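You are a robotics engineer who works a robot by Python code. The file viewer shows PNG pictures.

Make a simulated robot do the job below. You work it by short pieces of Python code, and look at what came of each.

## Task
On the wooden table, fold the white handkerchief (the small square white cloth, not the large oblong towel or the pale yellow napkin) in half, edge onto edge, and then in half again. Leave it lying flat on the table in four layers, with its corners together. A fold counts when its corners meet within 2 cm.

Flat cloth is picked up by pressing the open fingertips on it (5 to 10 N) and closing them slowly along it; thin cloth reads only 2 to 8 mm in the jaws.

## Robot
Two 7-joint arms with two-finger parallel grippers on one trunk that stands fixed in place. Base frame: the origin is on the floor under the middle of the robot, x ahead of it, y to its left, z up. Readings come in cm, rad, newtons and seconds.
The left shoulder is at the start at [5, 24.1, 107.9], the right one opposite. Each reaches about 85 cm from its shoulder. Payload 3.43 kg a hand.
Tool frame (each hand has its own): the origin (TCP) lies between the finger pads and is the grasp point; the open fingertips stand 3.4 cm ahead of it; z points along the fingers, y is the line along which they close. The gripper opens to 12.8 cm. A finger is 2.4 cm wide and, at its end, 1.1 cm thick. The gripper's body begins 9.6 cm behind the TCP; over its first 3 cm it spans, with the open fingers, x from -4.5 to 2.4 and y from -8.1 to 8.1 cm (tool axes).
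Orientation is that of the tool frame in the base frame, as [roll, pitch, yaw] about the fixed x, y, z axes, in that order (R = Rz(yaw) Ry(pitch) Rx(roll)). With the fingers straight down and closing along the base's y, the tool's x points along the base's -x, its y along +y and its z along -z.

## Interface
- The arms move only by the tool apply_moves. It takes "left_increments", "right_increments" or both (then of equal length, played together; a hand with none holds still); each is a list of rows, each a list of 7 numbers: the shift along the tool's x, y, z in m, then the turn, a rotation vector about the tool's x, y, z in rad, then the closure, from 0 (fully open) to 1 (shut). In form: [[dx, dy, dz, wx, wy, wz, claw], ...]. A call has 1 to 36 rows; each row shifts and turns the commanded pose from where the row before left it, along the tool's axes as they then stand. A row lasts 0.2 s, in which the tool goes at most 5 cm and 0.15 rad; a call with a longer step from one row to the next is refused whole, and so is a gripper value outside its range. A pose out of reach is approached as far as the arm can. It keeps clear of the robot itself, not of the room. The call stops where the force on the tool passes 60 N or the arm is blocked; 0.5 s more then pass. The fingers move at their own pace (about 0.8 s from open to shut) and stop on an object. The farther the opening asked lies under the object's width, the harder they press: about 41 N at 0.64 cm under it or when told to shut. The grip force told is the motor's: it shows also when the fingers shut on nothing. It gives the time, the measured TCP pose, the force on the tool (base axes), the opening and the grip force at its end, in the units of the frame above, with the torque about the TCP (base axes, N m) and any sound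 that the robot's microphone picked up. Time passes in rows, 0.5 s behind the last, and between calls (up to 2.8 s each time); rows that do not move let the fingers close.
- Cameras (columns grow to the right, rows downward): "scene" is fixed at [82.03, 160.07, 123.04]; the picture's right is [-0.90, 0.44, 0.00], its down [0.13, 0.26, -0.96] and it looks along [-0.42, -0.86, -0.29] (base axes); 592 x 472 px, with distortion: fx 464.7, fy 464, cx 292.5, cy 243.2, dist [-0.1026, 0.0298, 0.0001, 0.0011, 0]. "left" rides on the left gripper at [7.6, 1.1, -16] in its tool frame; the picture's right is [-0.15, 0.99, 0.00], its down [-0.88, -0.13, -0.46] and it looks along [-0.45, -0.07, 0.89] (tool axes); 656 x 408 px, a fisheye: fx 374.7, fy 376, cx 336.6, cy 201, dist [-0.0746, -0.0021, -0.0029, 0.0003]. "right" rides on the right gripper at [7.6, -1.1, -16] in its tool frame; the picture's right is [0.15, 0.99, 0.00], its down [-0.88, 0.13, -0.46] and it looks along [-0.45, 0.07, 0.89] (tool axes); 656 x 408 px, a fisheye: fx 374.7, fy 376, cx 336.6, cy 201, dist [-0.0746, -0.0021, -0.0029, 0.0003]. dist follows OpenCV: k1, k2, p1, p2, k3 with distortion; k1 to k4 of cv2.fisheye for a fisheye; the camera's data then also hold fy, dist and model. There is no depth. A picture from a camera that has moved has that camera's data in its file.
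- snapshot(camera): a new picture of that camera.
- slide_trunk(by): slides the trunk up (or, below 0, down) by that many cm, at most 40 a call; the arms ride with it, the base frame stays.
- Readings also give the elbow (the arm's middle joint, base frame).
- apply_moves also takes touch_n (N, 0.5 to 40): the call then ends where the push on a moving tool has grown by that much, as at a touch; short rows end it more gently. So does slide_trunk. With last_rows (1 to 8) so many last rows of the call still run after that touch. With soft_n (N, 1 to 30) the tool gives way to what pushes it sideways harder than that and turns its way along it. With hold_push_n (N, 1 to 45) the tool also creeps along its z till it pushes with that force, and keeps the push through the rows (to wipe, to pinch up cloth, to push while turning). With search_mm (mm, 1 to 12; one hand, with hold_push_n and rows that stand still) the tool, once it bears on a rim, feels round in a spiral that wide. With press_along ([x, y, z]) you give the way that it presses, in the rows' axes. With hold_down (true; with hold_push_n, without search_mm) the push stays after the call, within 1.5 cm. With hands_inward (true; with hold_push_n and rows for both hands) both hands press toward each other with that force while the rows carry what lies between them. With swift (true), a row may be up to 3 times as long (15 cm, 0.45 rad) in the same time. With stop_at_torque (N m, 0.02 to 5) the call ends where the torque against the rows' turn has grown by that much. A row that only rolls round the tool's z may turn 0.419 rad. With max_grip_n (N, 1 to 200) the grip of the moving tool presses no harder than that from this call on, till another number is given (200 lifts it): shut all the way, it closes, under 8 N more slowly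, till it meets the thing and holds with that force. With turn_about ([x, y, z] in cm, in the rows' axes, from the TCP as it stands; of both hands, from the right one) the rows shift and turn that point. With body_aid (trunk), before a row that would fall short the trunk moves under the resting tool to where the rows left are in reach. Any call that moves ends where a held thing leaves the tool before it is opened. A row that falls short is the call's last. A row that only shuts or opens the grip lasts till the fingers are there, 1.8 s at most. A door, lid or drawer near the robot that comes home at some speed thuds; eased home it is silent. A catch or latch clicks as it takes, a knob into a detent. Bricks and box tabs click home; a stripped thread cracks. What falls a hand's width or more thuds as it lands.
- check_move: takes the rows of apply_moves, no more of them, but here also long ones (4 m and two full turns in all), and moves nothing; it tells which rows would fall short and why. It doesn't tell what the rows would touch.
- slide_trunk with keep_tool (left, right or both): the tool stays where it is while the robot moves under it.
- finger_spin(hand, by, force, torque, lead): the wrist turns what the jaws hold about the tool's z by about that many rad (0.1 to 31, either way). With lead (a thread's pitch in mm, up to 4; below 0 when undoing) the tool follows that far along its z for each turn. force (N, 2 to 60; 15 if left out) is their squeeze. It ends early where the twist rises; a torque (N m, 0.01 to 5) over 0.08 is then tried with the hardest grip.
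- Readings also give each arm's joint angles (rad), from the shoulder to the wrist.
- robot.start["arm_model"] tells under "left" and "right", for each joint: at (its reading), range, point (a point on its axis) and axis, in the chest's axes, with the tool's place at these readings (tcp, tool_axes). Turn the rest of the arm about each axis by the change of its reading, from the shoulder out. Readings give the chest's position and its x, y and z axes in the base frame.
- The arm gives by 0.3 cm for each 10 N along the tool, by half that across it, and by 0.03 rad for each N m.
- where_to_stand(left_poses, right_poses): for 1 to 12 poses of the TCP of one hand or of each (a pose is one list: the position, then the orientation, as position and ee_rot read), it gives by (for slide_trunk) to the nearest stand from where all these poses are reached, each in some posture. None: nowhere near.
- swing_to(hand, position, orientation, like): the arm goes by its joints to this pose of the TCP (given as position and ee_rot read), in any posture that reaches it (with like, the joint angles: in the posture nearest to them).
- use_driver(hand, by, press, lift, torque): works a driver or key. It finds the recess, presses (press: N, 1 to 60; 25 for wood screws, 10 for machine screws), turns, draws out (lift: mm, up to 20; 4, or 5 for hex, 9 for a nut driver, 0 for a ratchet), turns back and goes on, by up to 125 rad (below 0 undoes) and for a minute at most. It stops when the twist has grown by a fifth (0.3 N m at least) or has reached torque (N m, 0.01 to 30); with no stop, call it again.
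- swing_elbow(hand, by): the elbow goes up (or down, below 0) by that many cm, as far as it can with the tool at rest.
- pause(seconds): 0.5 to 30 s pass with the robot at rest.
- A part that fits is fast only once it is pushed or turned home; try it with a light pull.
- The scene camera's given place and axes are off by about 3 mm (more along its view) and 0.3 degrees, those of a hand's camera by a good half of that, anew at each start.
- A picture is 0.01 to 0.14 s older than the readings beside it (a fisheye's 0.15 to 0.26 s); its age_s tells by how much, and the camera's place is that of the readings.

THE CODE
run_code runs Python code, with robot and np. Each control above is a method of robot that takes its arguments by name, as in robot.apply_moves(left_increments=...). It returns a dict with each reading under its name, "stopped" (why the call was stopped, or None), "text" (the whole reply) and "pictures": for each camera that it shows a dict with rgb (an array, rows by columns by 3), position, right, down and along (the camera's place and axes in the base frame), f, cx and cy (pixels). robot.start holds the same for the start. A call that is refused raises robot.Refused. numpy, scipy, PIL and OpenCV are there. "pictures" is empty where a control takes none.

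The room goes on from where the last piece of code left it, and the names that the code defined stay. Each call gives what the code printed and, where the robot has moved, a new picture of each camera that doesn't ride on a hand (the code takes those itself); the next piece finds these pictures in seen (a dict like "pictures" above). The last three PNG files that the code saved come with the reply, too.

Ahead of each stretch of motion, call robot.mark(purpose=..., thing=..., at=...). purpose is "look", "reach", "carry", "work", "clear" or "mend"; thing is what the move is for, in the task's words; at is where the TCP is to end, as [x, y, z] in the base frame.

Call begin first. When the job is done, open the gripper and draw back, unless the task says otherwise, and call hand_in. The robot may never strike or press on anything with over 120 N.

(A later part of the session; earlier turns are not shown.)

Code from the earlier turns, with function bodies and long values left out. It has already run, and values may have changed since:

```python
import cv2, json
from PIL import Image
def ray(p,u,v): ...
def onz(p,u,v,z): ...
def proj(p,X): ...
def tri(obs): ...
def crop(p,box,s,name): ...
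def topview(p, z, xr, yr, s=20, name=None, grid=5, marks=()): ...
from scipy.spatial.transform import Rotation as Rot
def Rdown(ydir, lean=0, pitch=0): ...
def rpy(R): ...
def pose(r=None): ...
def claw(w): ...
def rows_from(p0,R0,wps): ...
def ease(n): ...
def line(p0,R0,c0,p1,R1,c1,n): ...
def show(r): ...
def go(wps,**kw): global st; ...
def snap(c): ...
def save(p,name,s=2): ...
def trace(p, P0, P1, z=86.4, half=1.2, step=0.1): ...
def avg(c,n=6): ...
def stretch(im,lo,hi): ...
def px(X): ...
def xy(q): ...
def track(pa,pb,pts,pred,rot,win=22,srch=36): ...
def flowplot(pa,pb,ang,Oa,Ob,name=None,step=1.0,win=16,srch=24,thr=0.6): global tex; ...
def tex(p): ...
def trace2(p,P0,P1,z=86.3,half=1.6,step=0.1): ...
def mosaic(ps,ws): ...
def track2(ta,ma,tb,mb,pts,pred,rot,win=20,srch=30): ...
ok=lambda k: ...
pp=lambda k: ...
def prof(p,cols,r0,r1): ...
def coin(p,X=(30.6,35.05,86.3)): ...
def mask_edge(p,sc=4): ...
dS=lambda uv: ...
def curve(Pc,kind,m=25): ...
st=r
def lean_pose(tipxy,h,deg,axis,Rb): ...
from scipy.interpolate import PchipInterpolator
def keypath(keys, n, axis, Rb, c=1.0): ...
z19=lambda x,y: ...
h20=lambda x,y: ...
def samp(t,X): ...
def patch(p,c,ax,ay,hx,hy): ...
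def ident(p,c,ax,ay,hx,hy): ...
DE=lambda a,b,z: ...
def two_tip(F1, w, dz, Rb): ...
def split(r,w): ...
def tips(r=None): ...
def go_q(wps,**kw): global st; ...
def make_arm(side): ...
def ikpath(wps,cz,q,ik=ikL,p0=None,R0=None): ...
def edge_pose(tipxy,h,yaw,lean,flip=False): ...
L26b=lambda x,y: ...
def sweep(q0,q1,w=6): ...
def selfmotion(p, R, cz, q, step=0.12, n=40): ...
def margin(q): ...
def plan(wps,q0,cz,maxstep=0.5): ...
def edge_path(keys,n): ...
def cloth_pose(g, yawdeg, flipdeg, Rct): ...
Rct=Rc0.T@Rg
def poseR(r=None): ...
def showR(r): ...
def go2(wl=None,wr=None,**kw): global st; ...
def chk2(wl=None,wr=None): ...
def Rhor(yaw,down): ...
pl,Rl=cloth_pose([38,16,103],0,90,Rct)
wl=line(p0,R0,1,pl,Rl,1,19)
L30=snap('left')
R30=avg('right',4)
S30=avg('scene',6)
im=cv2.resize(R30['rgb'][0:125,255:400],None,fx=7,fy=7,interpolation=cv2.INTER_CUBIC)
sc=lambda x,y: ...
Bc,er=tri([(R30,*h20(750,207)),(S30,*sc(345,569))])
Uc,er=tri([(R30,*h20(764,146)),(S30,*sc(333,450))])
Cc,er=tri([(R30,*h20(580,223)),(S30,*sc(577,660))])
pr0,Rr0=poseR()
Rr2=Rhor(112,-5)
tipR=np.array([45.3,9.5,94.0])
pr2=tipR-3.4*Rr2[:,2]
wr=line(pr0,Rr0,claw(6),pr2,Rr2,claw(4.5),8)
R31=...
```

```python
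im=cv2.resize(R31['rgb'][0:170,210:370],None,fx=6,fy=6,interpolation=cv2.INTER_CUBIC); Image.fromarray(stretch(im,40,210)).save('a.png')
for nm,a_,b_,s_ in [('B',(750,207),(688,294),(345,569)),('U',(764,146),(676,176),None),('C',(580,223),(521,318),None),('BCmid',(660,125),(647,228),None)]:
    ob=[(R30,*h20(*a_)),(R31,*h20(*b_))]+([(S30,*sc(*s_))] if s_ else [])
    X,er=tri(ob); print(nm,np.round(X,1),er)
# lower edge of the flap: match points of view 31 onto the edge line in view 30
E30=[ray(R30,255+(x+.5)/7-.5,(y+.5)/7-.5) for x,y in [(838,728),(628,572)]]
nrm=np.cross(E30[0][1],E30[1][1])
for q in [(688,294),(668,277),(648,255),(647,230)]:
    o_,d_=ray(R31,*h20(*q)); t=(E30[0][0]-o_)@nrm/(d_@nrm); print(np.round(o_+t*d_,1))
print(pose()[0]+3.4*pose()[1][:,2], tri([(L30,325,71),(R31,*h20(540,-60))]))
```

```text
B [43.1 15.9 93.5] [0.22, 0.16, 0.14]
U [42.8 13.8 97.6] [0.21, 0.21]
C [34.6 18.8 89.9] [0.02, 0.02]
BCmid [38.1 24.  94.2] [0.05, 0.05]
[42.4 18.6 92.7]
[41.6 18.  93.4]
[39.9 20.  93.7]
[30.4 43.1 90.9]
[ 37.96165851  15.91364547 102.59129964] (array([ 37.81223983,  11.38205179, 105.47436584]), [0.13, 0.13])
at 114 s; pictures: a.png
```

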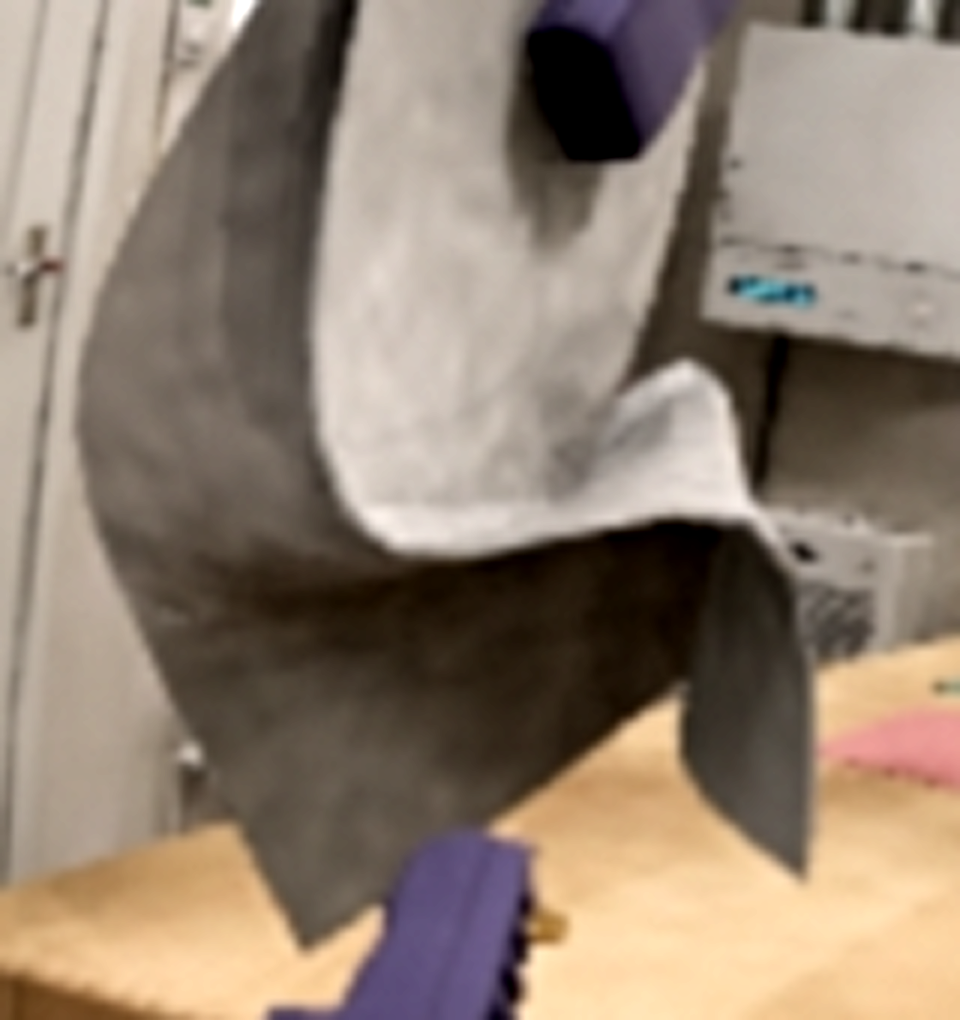

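```python
pr0,Rr0=poseR(); Rr3=Rhor(116,-3); tipR=np.array([41.2,19.4,94.7]); pr3=tipR-3.4*Rr3[:,2]
wr=line(pr0,Rr0,claw(4.5),pr3,Rr3,claw(3.6),7)+[(pr3,Rr3,claw(w)) for w in (2.4,1.2)]+[(pr3,Rr3,1.0)]*2
if chk2(None,wr):
    r=go2(None,wr,max_grip_n=15)
    R32=snap('right'); S32=snap('scene'); save(R32,'a.png'); crop(S32,(160,130,290,250),8,'b.png')
```

```text
every row is in reach
stopped None; clock 118.1; left_position [37.97, 18.07, 105.23]; left_ee_rot [3.138, -0.687, -1.569]; left_wrist_force [0.1, -0.6, 0.5]; left_torque [0.01, -0.02, 0.01]; left_width 0.3; left_grip_force 19.6; left_joint angles [-0.41, 2.117, 0.67, 1.939, 2.686, -1.171, 2.1]; left_elbow [13.36, 50.16, 122.77]; chest position [-0.02, -0.03, 107.72]; 
right_position [42.79, 16.36, 94.72]; right_ee_rot [0.053, -1.52, -1.169]; right_wrist_force [0.2, -0.5, 0.1]; right_width 0.21; right_grip_force 16.7; right_joint angles [1.096, 0.154, -1.234, 1.127, -0.48, 1.138, -1.583]; right_elbow [32.9, -26.88, 94.29];
at 118 s; pictures: scene, a.png, b.png
```

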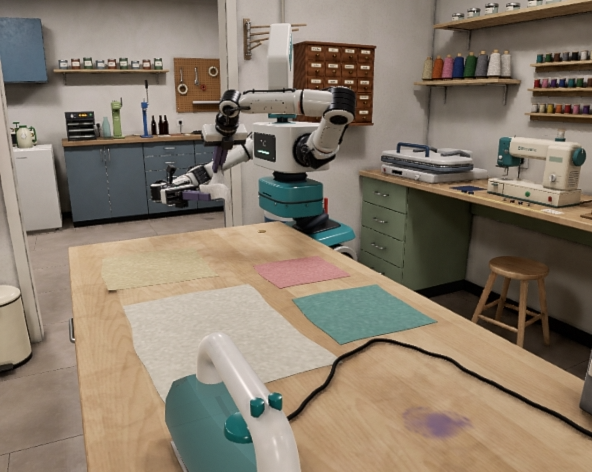

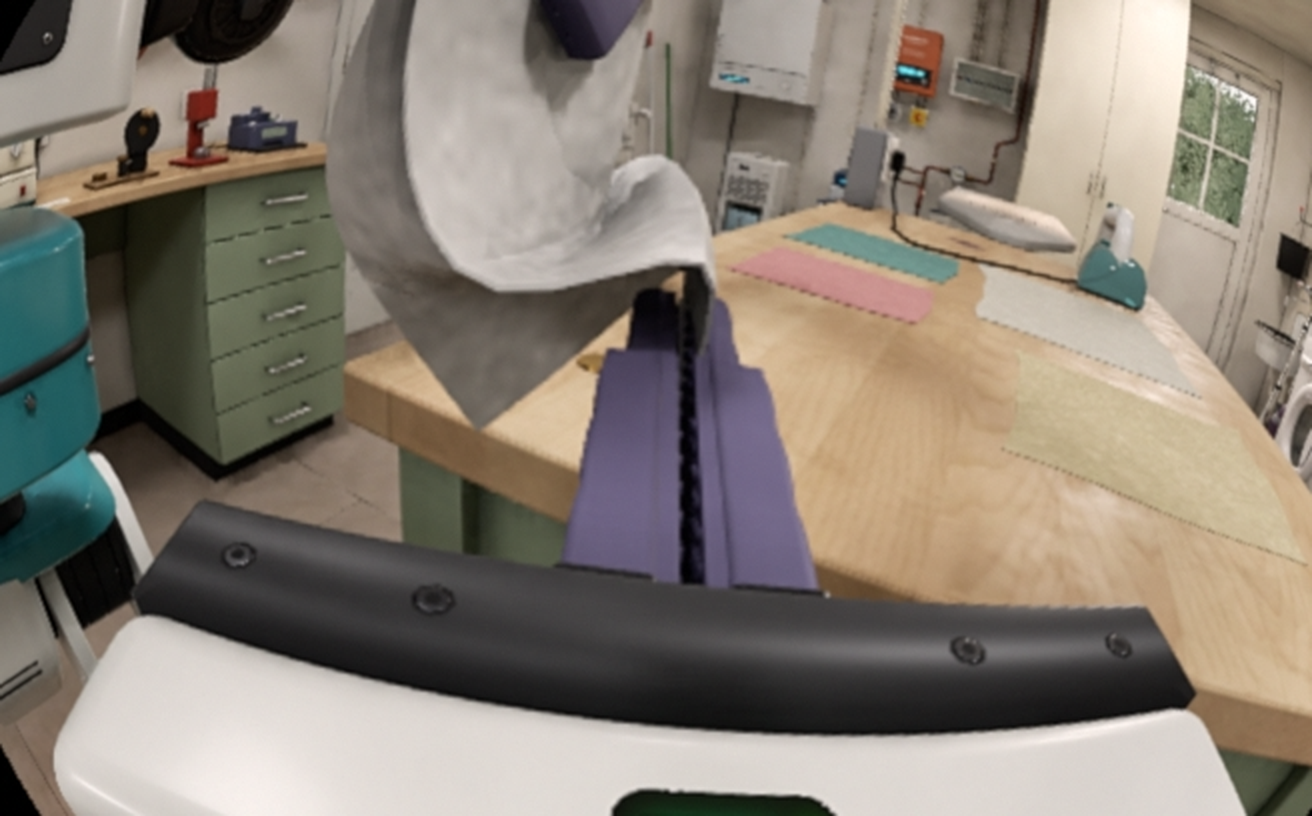

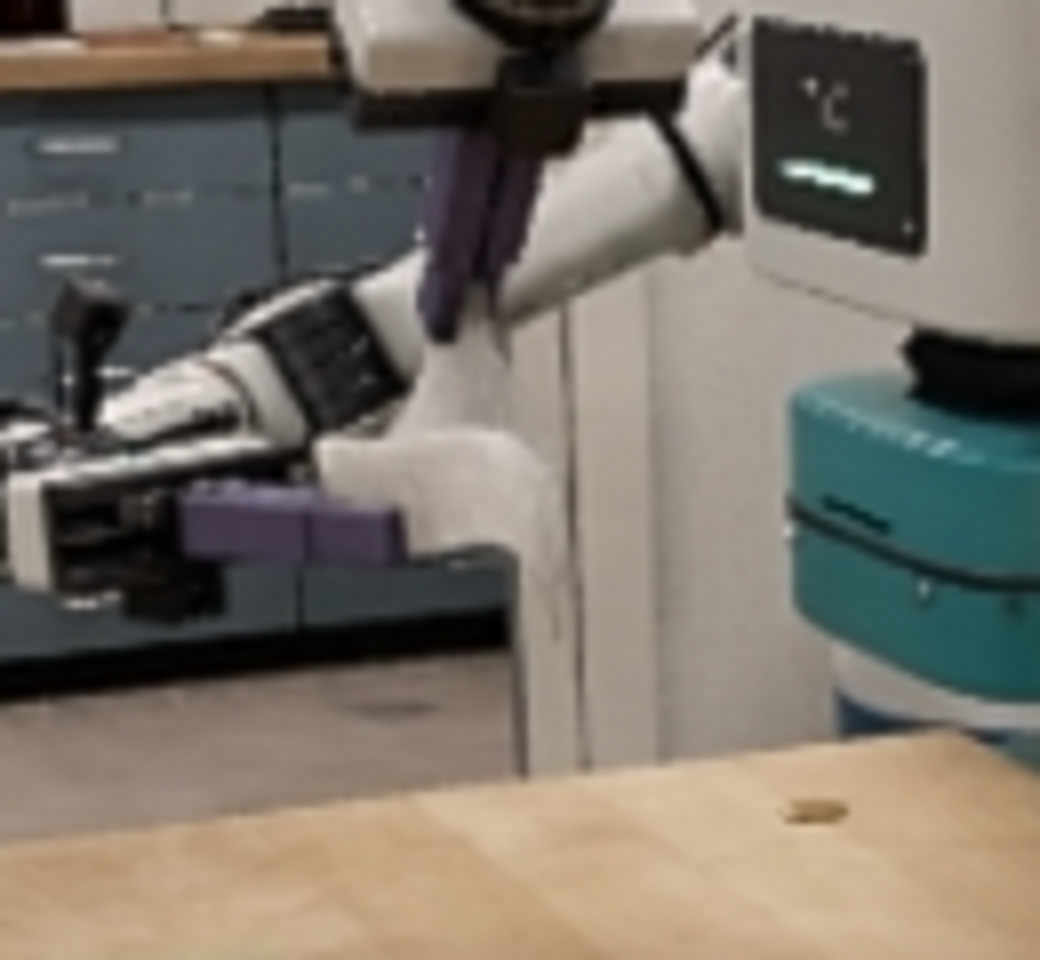

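```python
def rpath(keys,n):
    K=np.array(keys,float); f=PchipInterpolator(K[:,0],K[:,1:]); out=[]
    for q in f(K[0,0]+(K[-1,0]-K[0,0])*ease(n)):
        R=Rhor(q[3],q[4]); out.append((q[:3]-3.4*R[:,2],R,float(np.clip(q[5],0,1))))
    return out
wr=rpath([(0,41.2,19.4,94.7,116,-3,1),(0.35,42.3,19,92,110,0,1),(0.7,41,17.4,89.4,101,2,1),(1,39,15.9,87.9,95,3,1)],14)
if chk2(None,wr):
    r=go2(None,wr,touch_n=4)
    R33=snap('right'); S33=snap('scene'); save(R33,'a.png'); crop(S33,(160,130,290,250),8,'b.png')
```

```text
every row is in reach
stopped None; clock 122.5; left_position [37.97, 18.07, 105.22]; left_ee_rot [3.136, -0.69, -1.568]; left_wrist_force [0.5, 0.1, 0.5]; left_torque [-0.02, -0.02, -0.01]; left_width 0.3; left_grip_force 19.3; left_joint angles [-0.41, 2.117, 0.67, 1.939, 2.686, -1.169, 2.1]; left_elbow [13.36, 50.16, 122.77]; chest position [-0.02, -0.02, 107.72]; 
right_position [39.27, 12.54, 87.81]; right_ee_rot [-2.999, -1.521, 1.515]; right_wrist_force [0.1, 0.5, -0.7]; right_width 0.21; right_grip_force 16.7; right_joint angles [0.901, 0.504, -1.318, 1.714, -0.656, 0.524, -1.51]; right_elbow [27.23, -37.49, 90.5];
at 122 s; pictures: scene, a.png, b.png
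```

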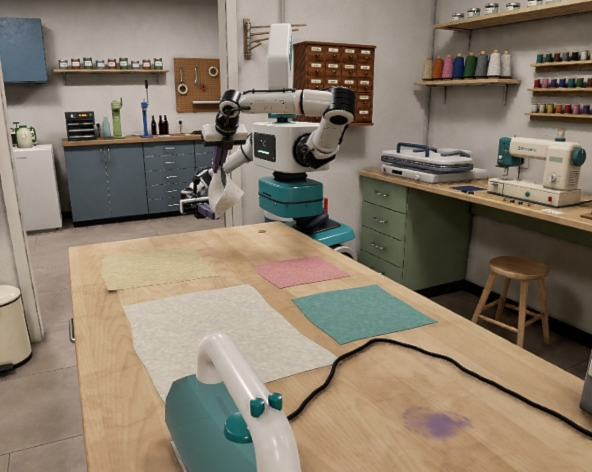

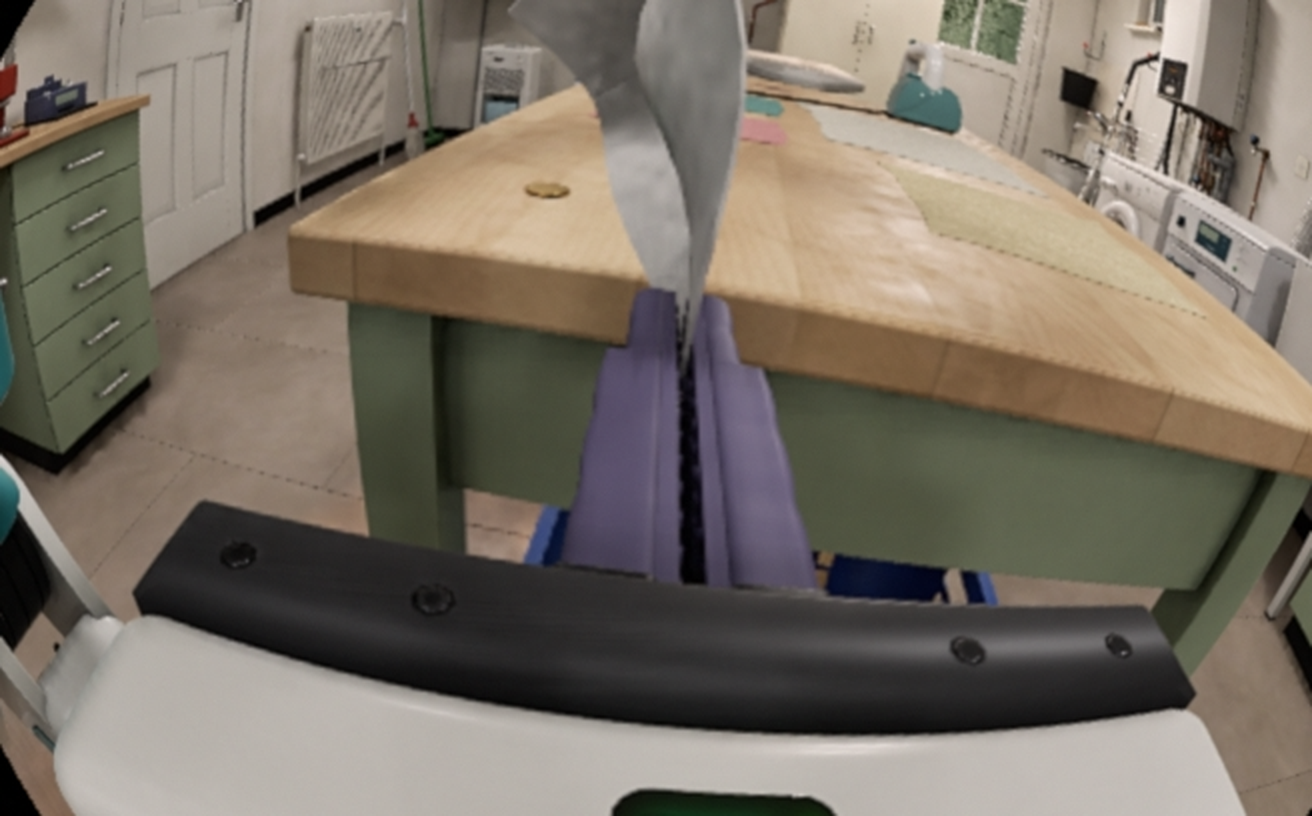

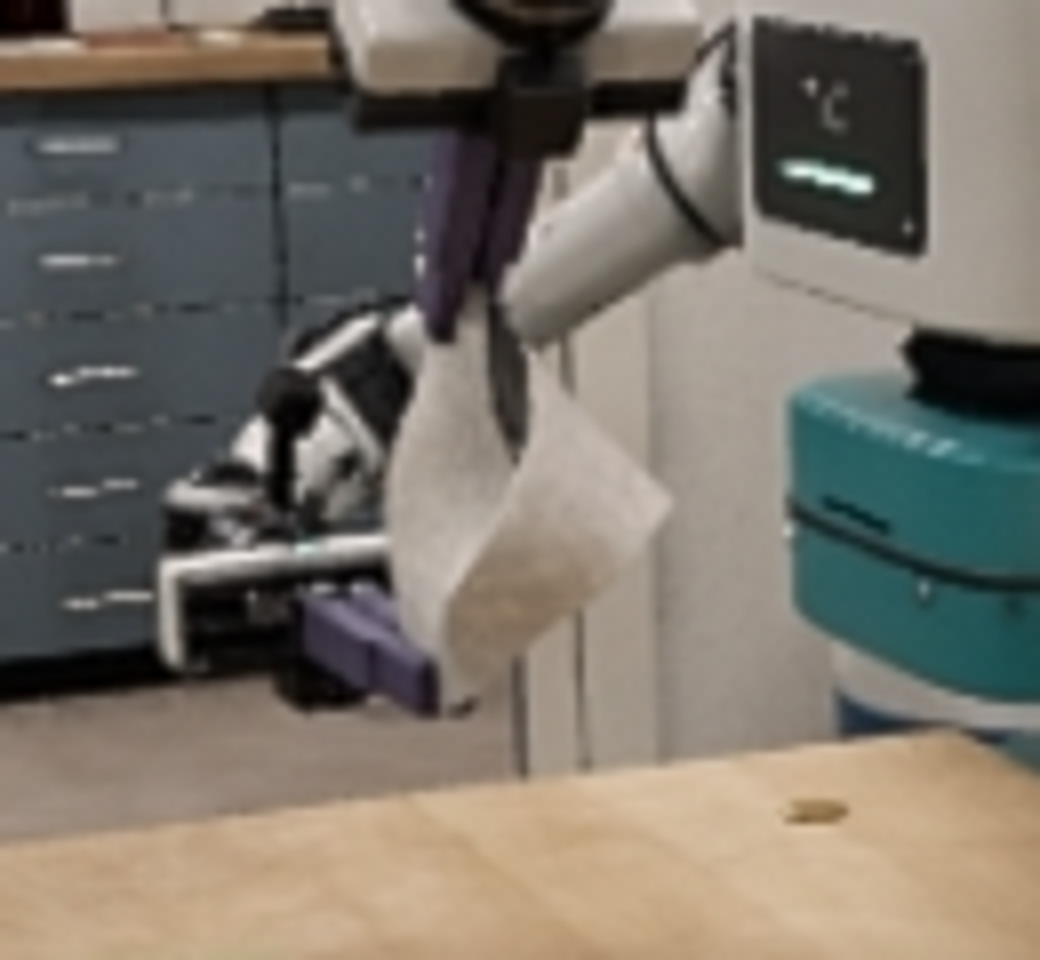

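```python
L33=avg('left',3); S33=avg('scene',8); R33=avg('right',2)
crop(L33,(240,40,480,300),4,'a.png'); crop(S33,(195,160,255,225),15,'b.png'); crop(R33,(230,0,400,190),5,'c.png')
```

```text
at 122 s; pictures: a.png, b.png, c.png
```

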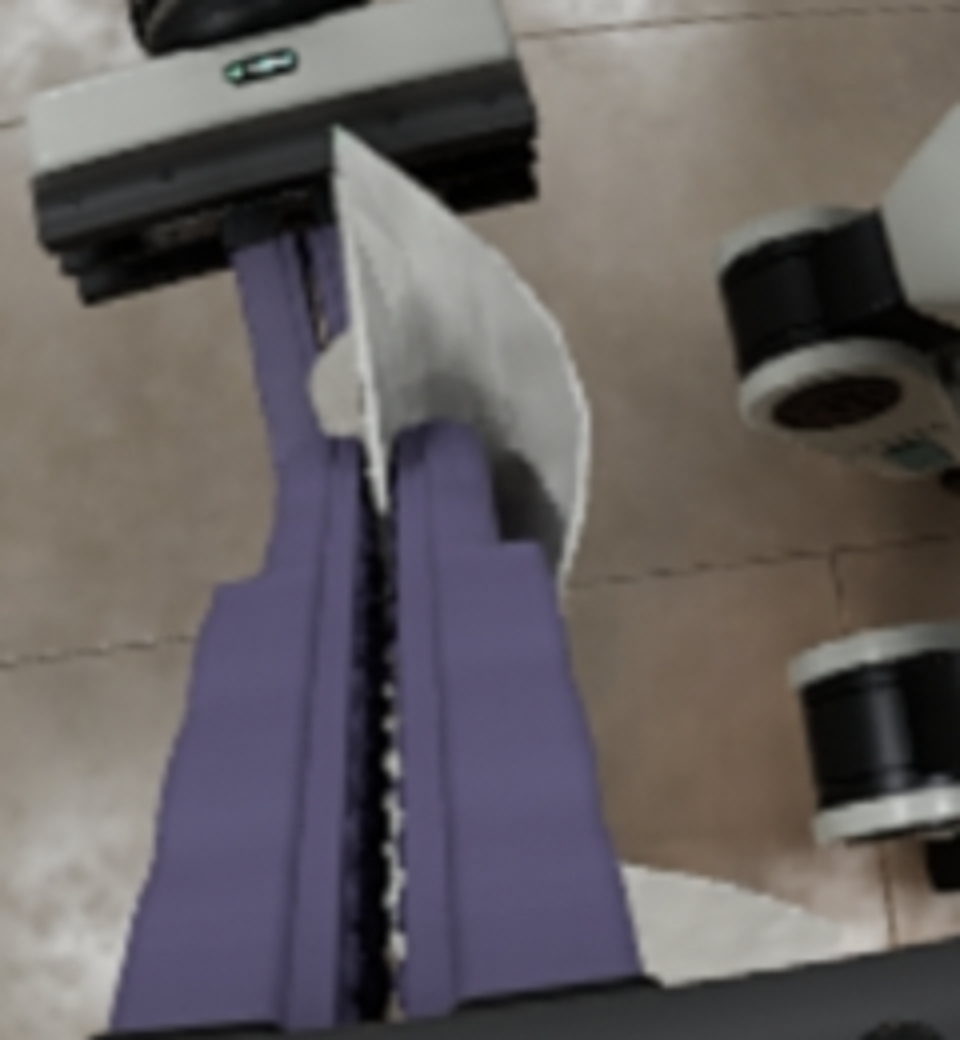

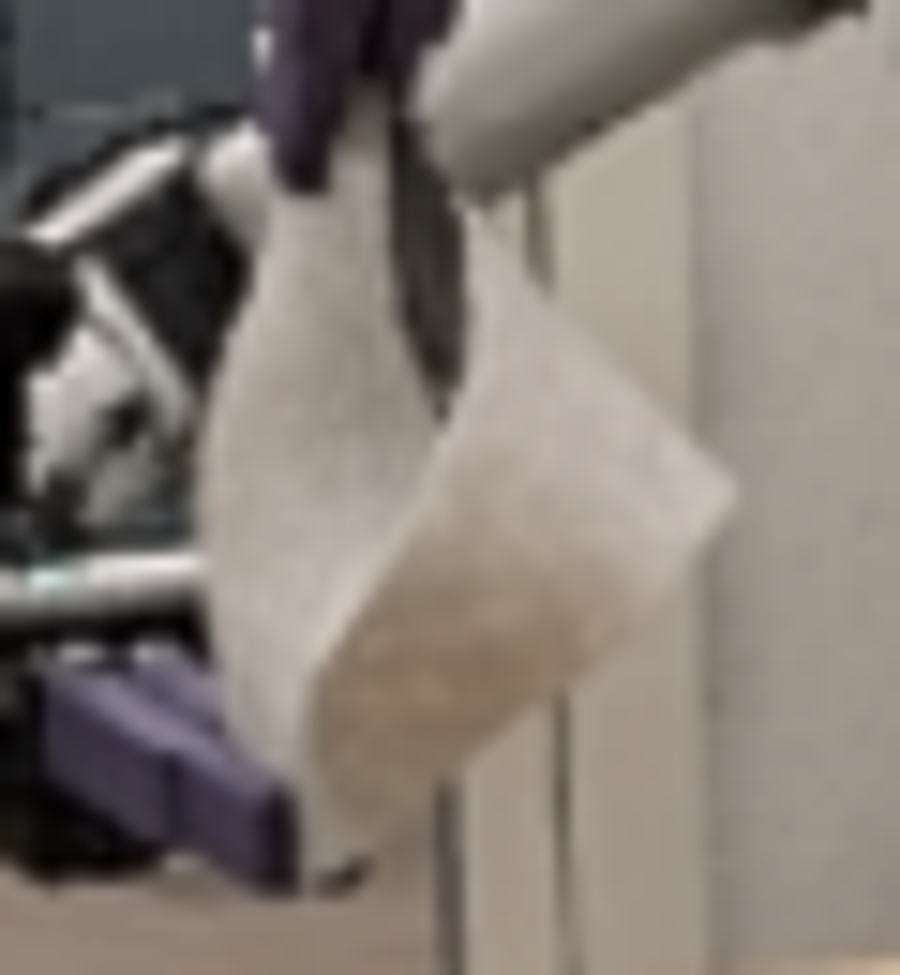

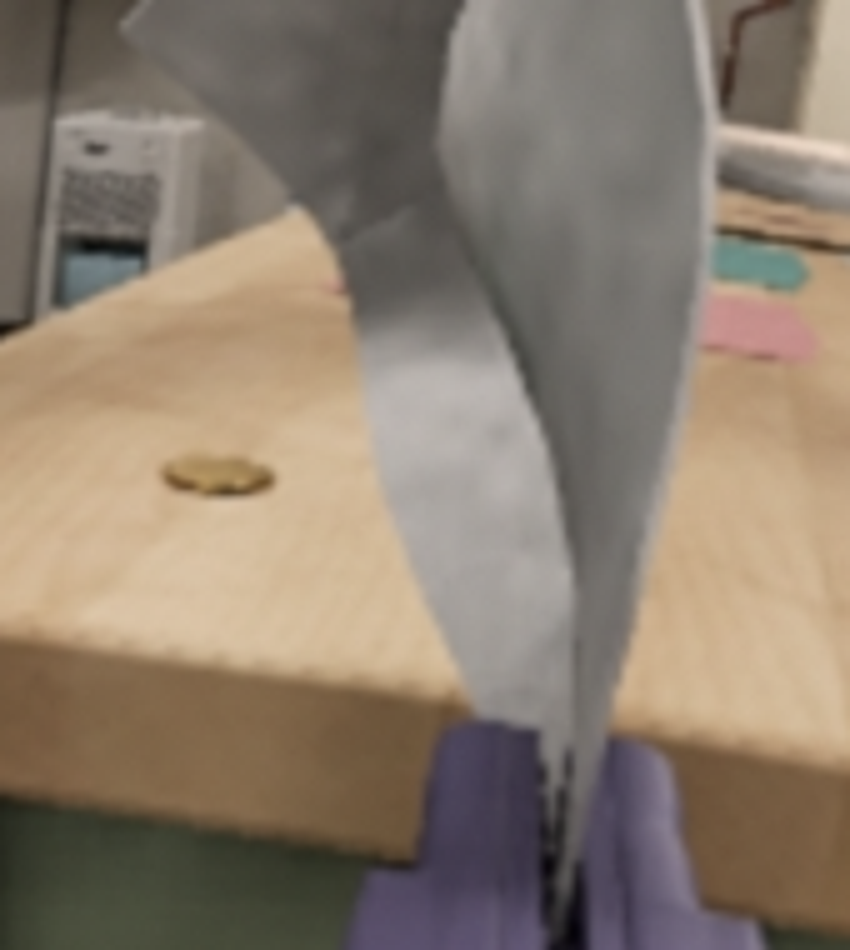

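```python
print('C',tri([(S33,195+738/15,160+490/15),(R33,230+125/5,28/5),(L33,240+880/4,40+940/4)]))
pr0,Rr0=poseR(); Bnow=pr0+Rr0@np.array([-1.1,0,-0.8]); print(Bnow)
wr=[]
for s in ease(8):
    R=Rhor(95-5*s,3+22*s); b=Bnow+np.array([-1.2,0,-0.3])*s
    wr.append((b-R@np.array([-1.1,0,-0.8]),R,1))
if chk2(None,wr):
    r=go2(None,wr,touch_n=4)
    R34=snap('right'); S34=avg('scene',3); L34=snap('left'); crop(R34,(180,0,480,220),4,'a.png'); crop(S34,(185,160,255,230),13,'b.png'); crop(L34,(240,40,480,300),3,'c.png')
```

```text
C (array([31.10489466, 22.92311989, 96.25996197]), [0.42, 0.23, 0.51])
[39.3363512  11.68932351 86.75077999]
every row is in reach
stopped None; clock 124.6; left_position [38.0, 18.12, 105.21]; left_ee_rot [3.135, -0.686, -1.569]; left_wrist_force [0.1, 0.8, -3.7]; left_torque [0.05, 0.02, 0.0]; left_width 0.3; left_grip_force 18.9; left_joint angles [-0.41, 2.119, 0.668, 1.941, 2.684, -1.169, 2.101]; left_elbow [13.18, 49.63, 122.77]; chest position [-0.02, -0.04, 107.69]; 
right_position [38.1, 12.98, 87.43]; right_ee_rot [-3.14, -1.141, 1.565]; right_wrist_force [0.1, 0.1, 3.2]; right_width 0.21; right_grip_force 17.1; right_joint angles [1.623, 0.456, -1.976, 1.934, -0.759, 0.094, -0.937]; right_elbow [33.38, -36.15, 108.36];
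at 125 s; pictures: scene, a.png, b.png, c.png
```

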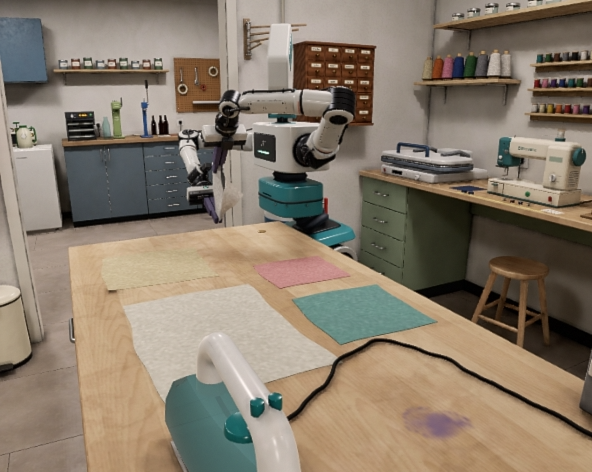

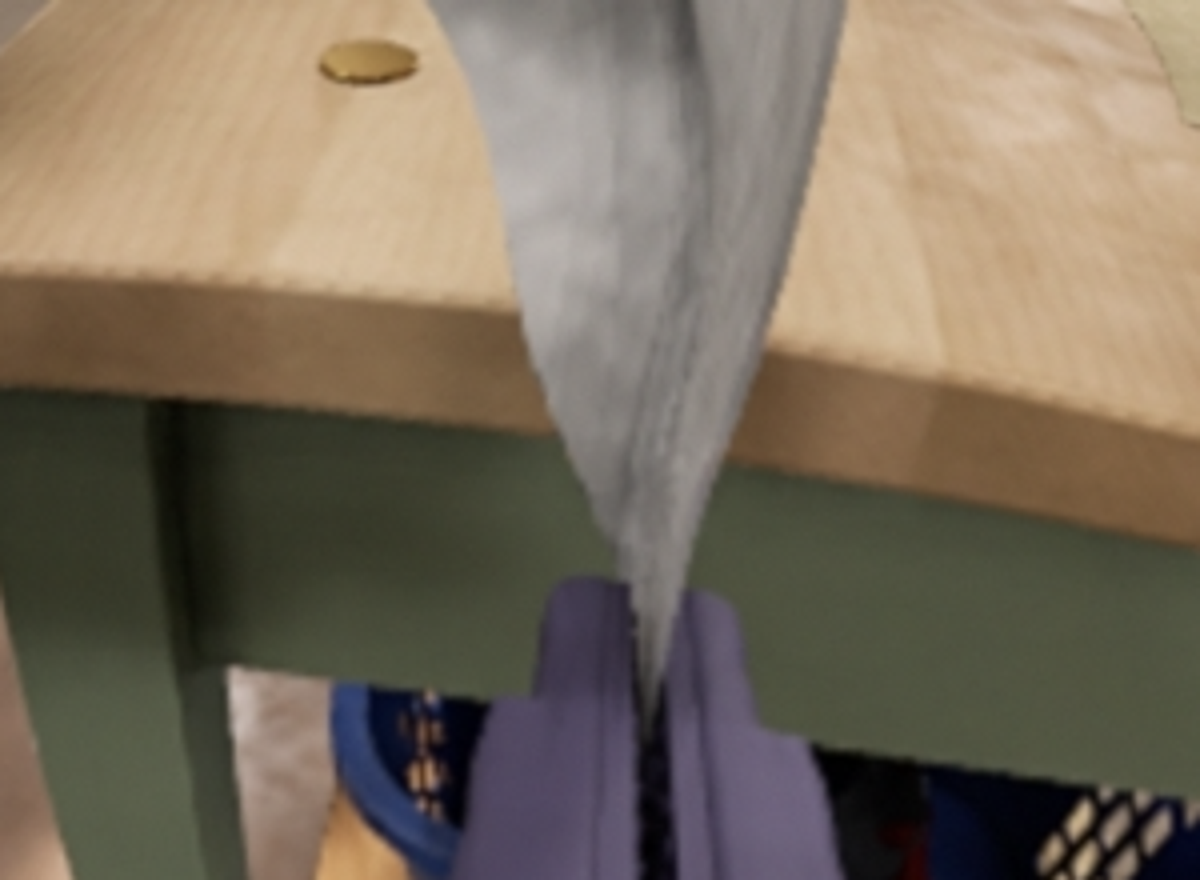

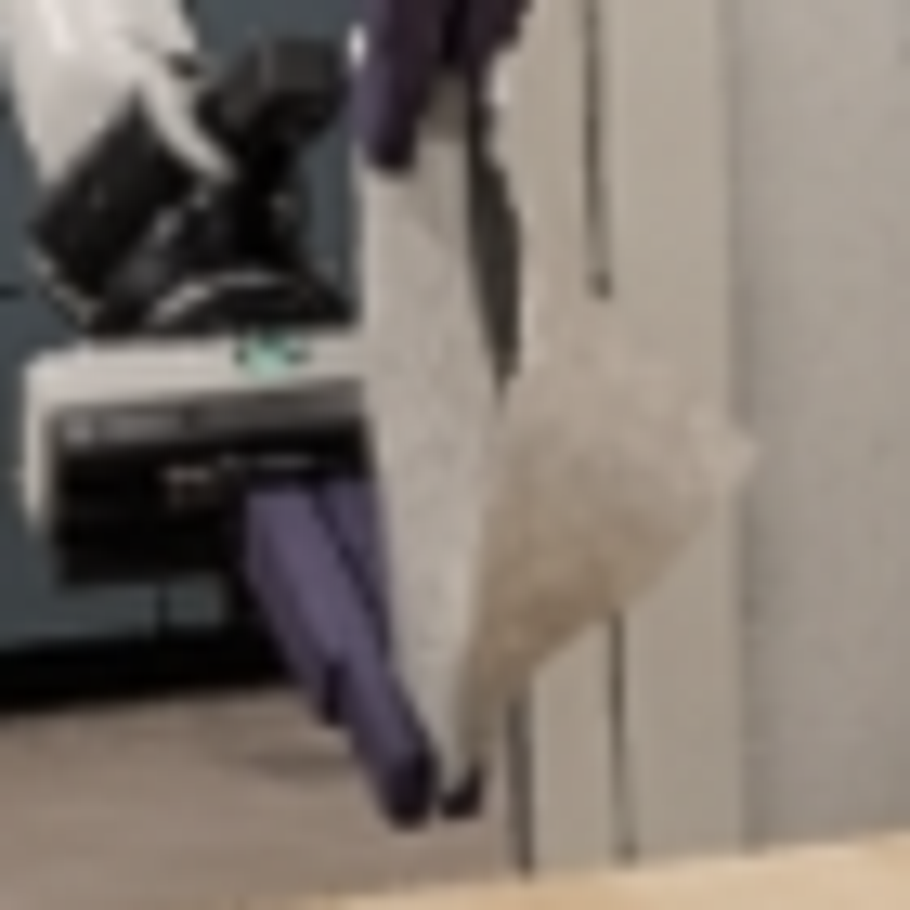

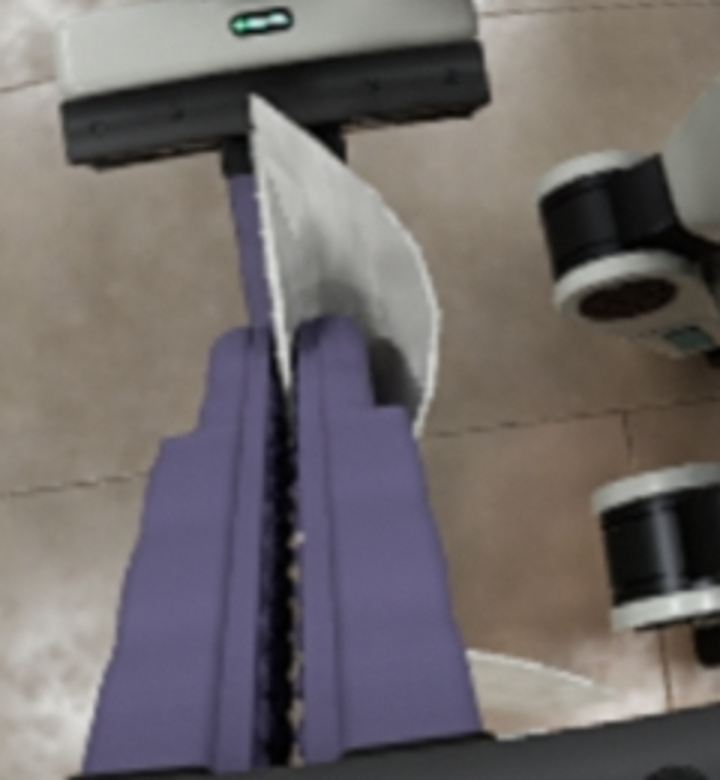

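```python
pr0,Rr0=poseR(); tipR=pr0+3.4*Rr0[:,2]
wr=rpath([(0,*tipR,90,25,1),(0.12,*(tipR+[0,0,0.6]),90,24,1),(0.3,*(tipR+[0,-0.3,0.8]),90,22,claw(3)),(0.6,38,10,88,90,14,claw(4.5)),(1,35,4,94.5,84,0,claw(4.5))],13)
if chk2(None,wr):
    robot.mark(purpose='mend',thing='white handkerchief',at=[round(float(x),1) for x in wr[-1][0]])
    r=go2(None,wr+wr[-1:]*2)
    R35=avg('right',2); S35=avg('scene',4); L35=snap('left'); crop(R35,(200,0,480,200),4,'a.png'); crop(S35,(185,160,255,230),13,'b.png'); crop(L35,(240,40,480,300),3,'c.png')
```

```text
every row is in reach
stopped None; clock 127.9; left_position [38.07, 17.9, 105.26]; left_ee_rot [3.136, -0.688, -1.57]; left_wrist_force [-1.3, 0.0, -1.3]; left_torque [-0.01, -0.01, 0.01]; left_width 0.3; left_grip_force 19.3; left_joint angles [-0.412, 2.119, 0.67, 1.937, 2.686, -1.169, 2.1]; left_elbow [13.18, 49.63, 122.77]; chest position [-0.02, -0.03, 107.69]; 
right_position [34.67, 0.62, 94.61]; right_ee_rot [2.721, -1.559, 1.893]; right_wrist_force [0.5, 0.6, -0.1]; right_width 4.47; right_grip_force 0.0; right_joint angles [0.791, 1.016, -1.183, 2.238, -0.536, 0.332, -1.529]; right_elbow [18.54, -49.51, 95.4];
at 128 s; pictures: scene, a.png, b.png, c.png
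```

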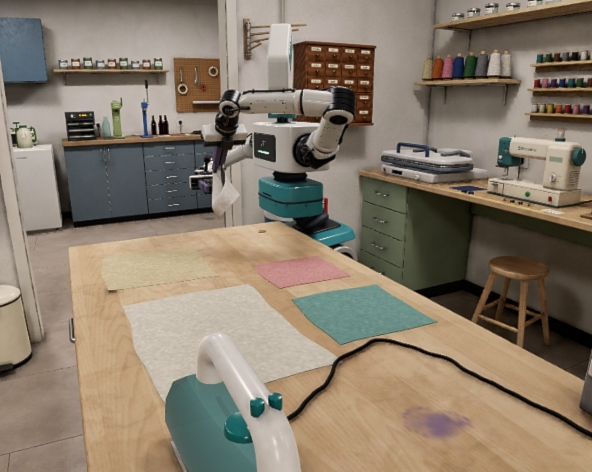

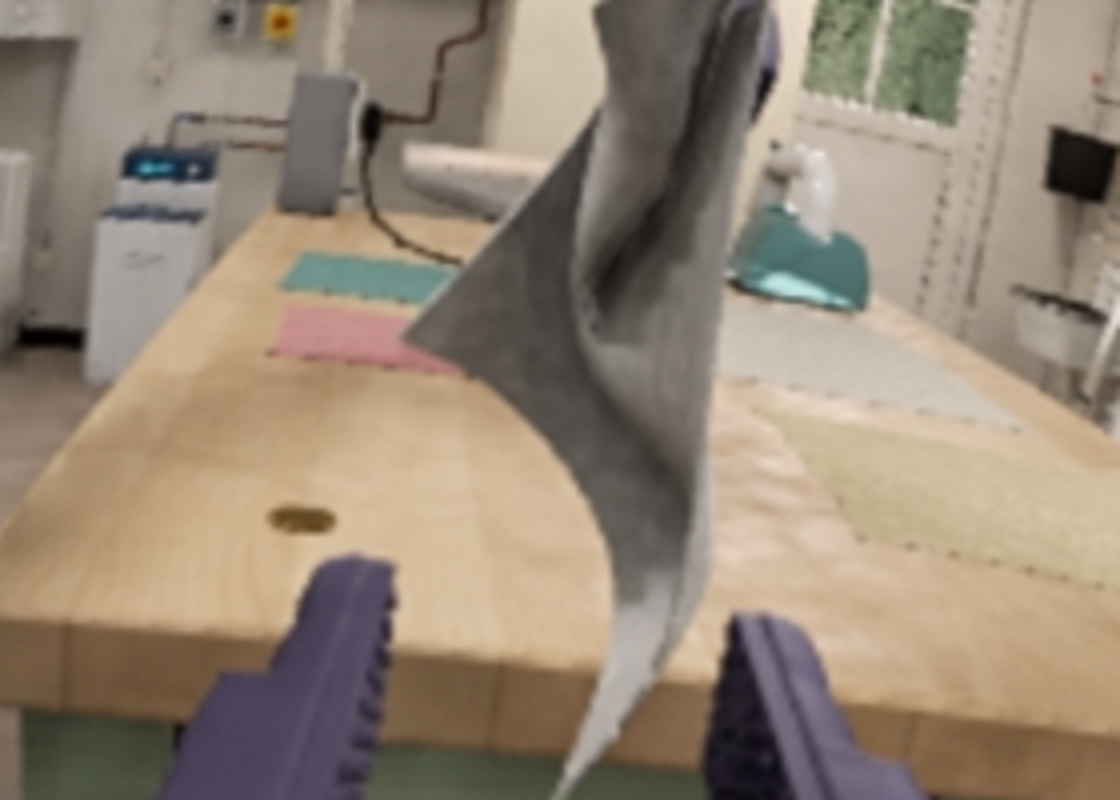

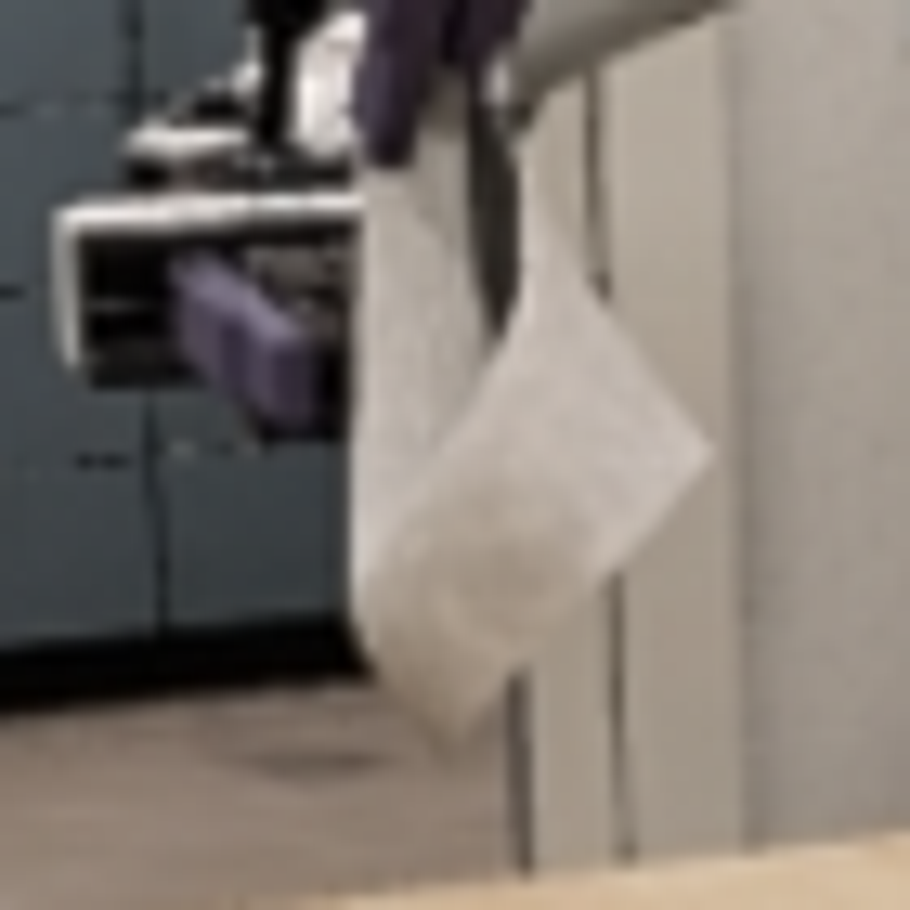

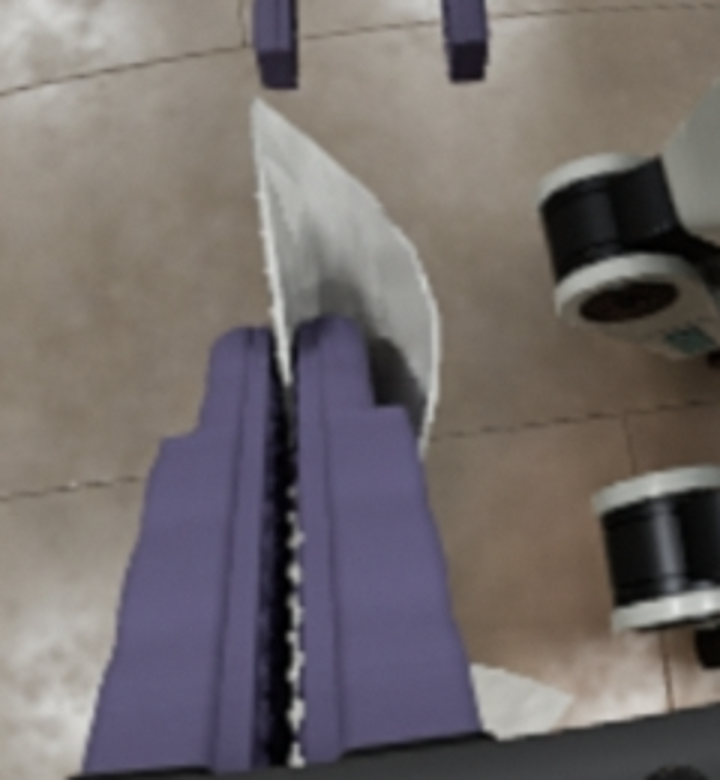

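```python
s35=lambda x,y:(185+(x+.5)/13-.5,160+(y+.5)/13-.5); r35=lambda x,y:(200+(x+.5)/4-.5,(y+.5)/4-.5); l35=lambda x,y:(240+(x+.5)/3-.5,40+(y+.5)/3-.5)
Cc,er=tri([(S35,*s35(714,450)),(R35,*r35(402,337)),(L35,*l35(574,695))]); print('C',np.round(Cc,1),er)
def on_edge(pa,qa,pb,qb1,qb2):
    e1,e2=ray(pb,*qb1),ray(pb,*qb2); nrm=np.cross(e1[1],e2[1]); o_,d_=ray(pa,*qa); return o_+d_*((e1[0]-o_)@nrm/(d_@nrm))
P1=on_edge(S35,s35(600,295),R35,r35(402,337),r35(597,110)); P1b=on_edge(L35,l35(480,665),R35,r35(402,337),r35(597,110))
P2=on_edge(S35,s35(590,595),R35,r35(402,337),r35(545,435))
print(np.round(P1,1),np.round(P1b,1),np.round(P2,1))
nn=np.cross(P1b-Cc,P2-Cc); print('normal',np.round(nn/np.linalg.norm(nn),2))
print('B',tri([(S35,*s35(455,770)),(R35,*r35(556,803))]))
qL=np.array(st['left_joint angles']); qR=np.array(st['right_joint angles']); cz=st['chest position'][2]
for gx,gy in [(46,12),(52,10)]:
  for yaw in (45,70,95):
    for tl in (0,25):
        pl,Rl=cloth_pose([gx,gy,105],yaw,90,Rct); Rl=Rl@Rot.from_rotvec([0,np.radians(tl),0]).as_matrix(); pl=np.array([gx,gy,105])-3.4*Rl[:,2]
        (er,mg),q=ikpath([(pl,Rl,1)],cz,qL); print(gx,yaw,tl,np.round(Rl[:,2],2),round(er,3),round(mg,2),np.round(q,1))
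```

```text
C [32.8 22.3 95.7] [0.26, 0.24, 0.17]
[35.  20.1 99.6] [35.1 21.5 99.5] [36.8 23.9 93. ]
normal [-0.18  0.94  0.3 ]
B (array([37.34800722, 14.54450264, 86.68439624]), [0.11, 0.11])
46 45 0 [ 0.45 -0.45 -0.77] 0.0 0.01 [-0.2  2.5  0.5  2.1  2.6 -0.6  3. ]
46 45 25 [ 0.64 -0.64 -0.43] 0.0 0.12 [-0.   2.3  0.2  2.4  2.6 -0.   2.7]
46 70 0 [ 0.6  -0.22 -0.77] 0.403 0.0 [ 0.1  2.6  0.3  2.2  2.9 -0.3  3. ]
46 70 25 [ 0.85 -0.31 -0.43] 0.521 0.0 [0.1 2.6 0.2 2.5 2.9 0.4 3. ]
46 95 0 [ 0.63  0.06 -0.77] 1.148 0.0 [ 0.5  2.6  0.3  2.5  2.9 -0.   3. ]
46 95 25 [ 0.9   0.08 -0.43] 2.162 0.0 [1.3 2.6 0.  2.5 2.9 0.2 3. ]
52 45 0 [ 0.45 -0.45 -0.77] 0.002 0.0 [-0.4  2.6  0.6  1.9  2.5 -0.6  3. ]
52 45 25 [ 0.64 -0.64 -0.43] 0.0 0.21 [-0.3  2.4  0.4  2.2  2.6 -0.   2.7]
52 70 0 [ 0.6  -0.22 -0.77] 0.436 0.0 [-0.1  2.6  0.3  2.1  2.9 -0.3  3. ]
52 70 25 [ 0.85 -0.31 -0.43] 0.434 0.0 [-0.1  2.6  0.3  2.4  2.9  0.5  3. ]
52 95 0 [ 0.63  0.06 -0.77] 0.939 0.0 [0.1 2.6 0.2 2.3 2.9 0.1 3. ]
52 95 25 [ 0.9   0.08 -0.43] 2.639 0.0 [0.6 2.6 0.5 2.5 2.9 1.3 2.4]
at 128 s; pictures: none, as the robot has not moved
```

```python
p0,R0=pose(); g0=p0+3.4*R0[:,2]; pr0,Rr0=poseR()
g1=np.array([50,12,108.]); _,Rl=cloth_pose(g1,38,90,Rct); Rl=Rl@Rot.from_rotvec([0,np.radians(10),0]).as_matrix(); pl=g1-3.4*Rl[:,2]
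Rrel=Rl@R0.T; W=lambda X:g1+Rrel@(np.array(X)-g0)
C1=W(Cc); print('C',np.round(C1,1),'n',np.round(Rrel@(nn/np.linalg.norm(nn)),2),'bis',np.round(Rrel@np.array([6.3,0.8,1.1])/6.4,2))
Rr4=Rhor(55,-5); tipR=C1-5*Rr4[:,2]
wl=line(p0,R0,1,pl,Rl,1,12); wr=line(pr0,Rr0,claw(4.5),tipR-3.4*Rr4[:,2],Rr4,claw(4.5),12)
if chk2(wl,wr):
    robot.mark(purpose='mend',thing='white handkerchief',at=[round(float(x),1) for x in C1])
    r=go2(wl+wl[-1:]*2,wr+wr[-1:]*2)
    R36=avg('right',2); S36=avg('scene',4); L36=snap('left'); save(R36,'a.png'); crop(S36,(140,140,230,230),11,'b.png'); crop(L36,(240,40,480,300),3,'c.png')
```

```text
C [ 42.6  12.8 100. ] n [-0.75  0.65  0.13] bis [0.68 0.73 0.15]
every row is in reach
stopped None; clock 130.8; left_position [48.38, 14.34, 110.31]; left_ee_rot [3.139, -0.868, -0.901]; left_wrist_force [0.1, 0.1, 0.8]; left_torque [0.02, 0.04, -0.05]; left_width 0.3; left_grip_force 19.0; left_joint angles [-0.305, 2.314, 0.586, 1.962, 2.571, -0.618, 2.763]; left_elbow [13.11, 46.0, 127.63]; chest position [0.06, -0.06, 107.61]; 
right_position [37.9, 5.96, 99.14]; right_ee_rot [0.018, -1.483, -2.2]; right_wrist_force [-0.3, -0.6, 0.5]; right_width 4.47; right_grip_force 0.0; right_joint angles [0.983, 0.724, -1.487, 2.445, -0.508, -0.707, -1.667]; right_elbow [25.42, -43.15, 94.25];
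at 131 s; pictures: scene, a.png, b.png, c.png
```

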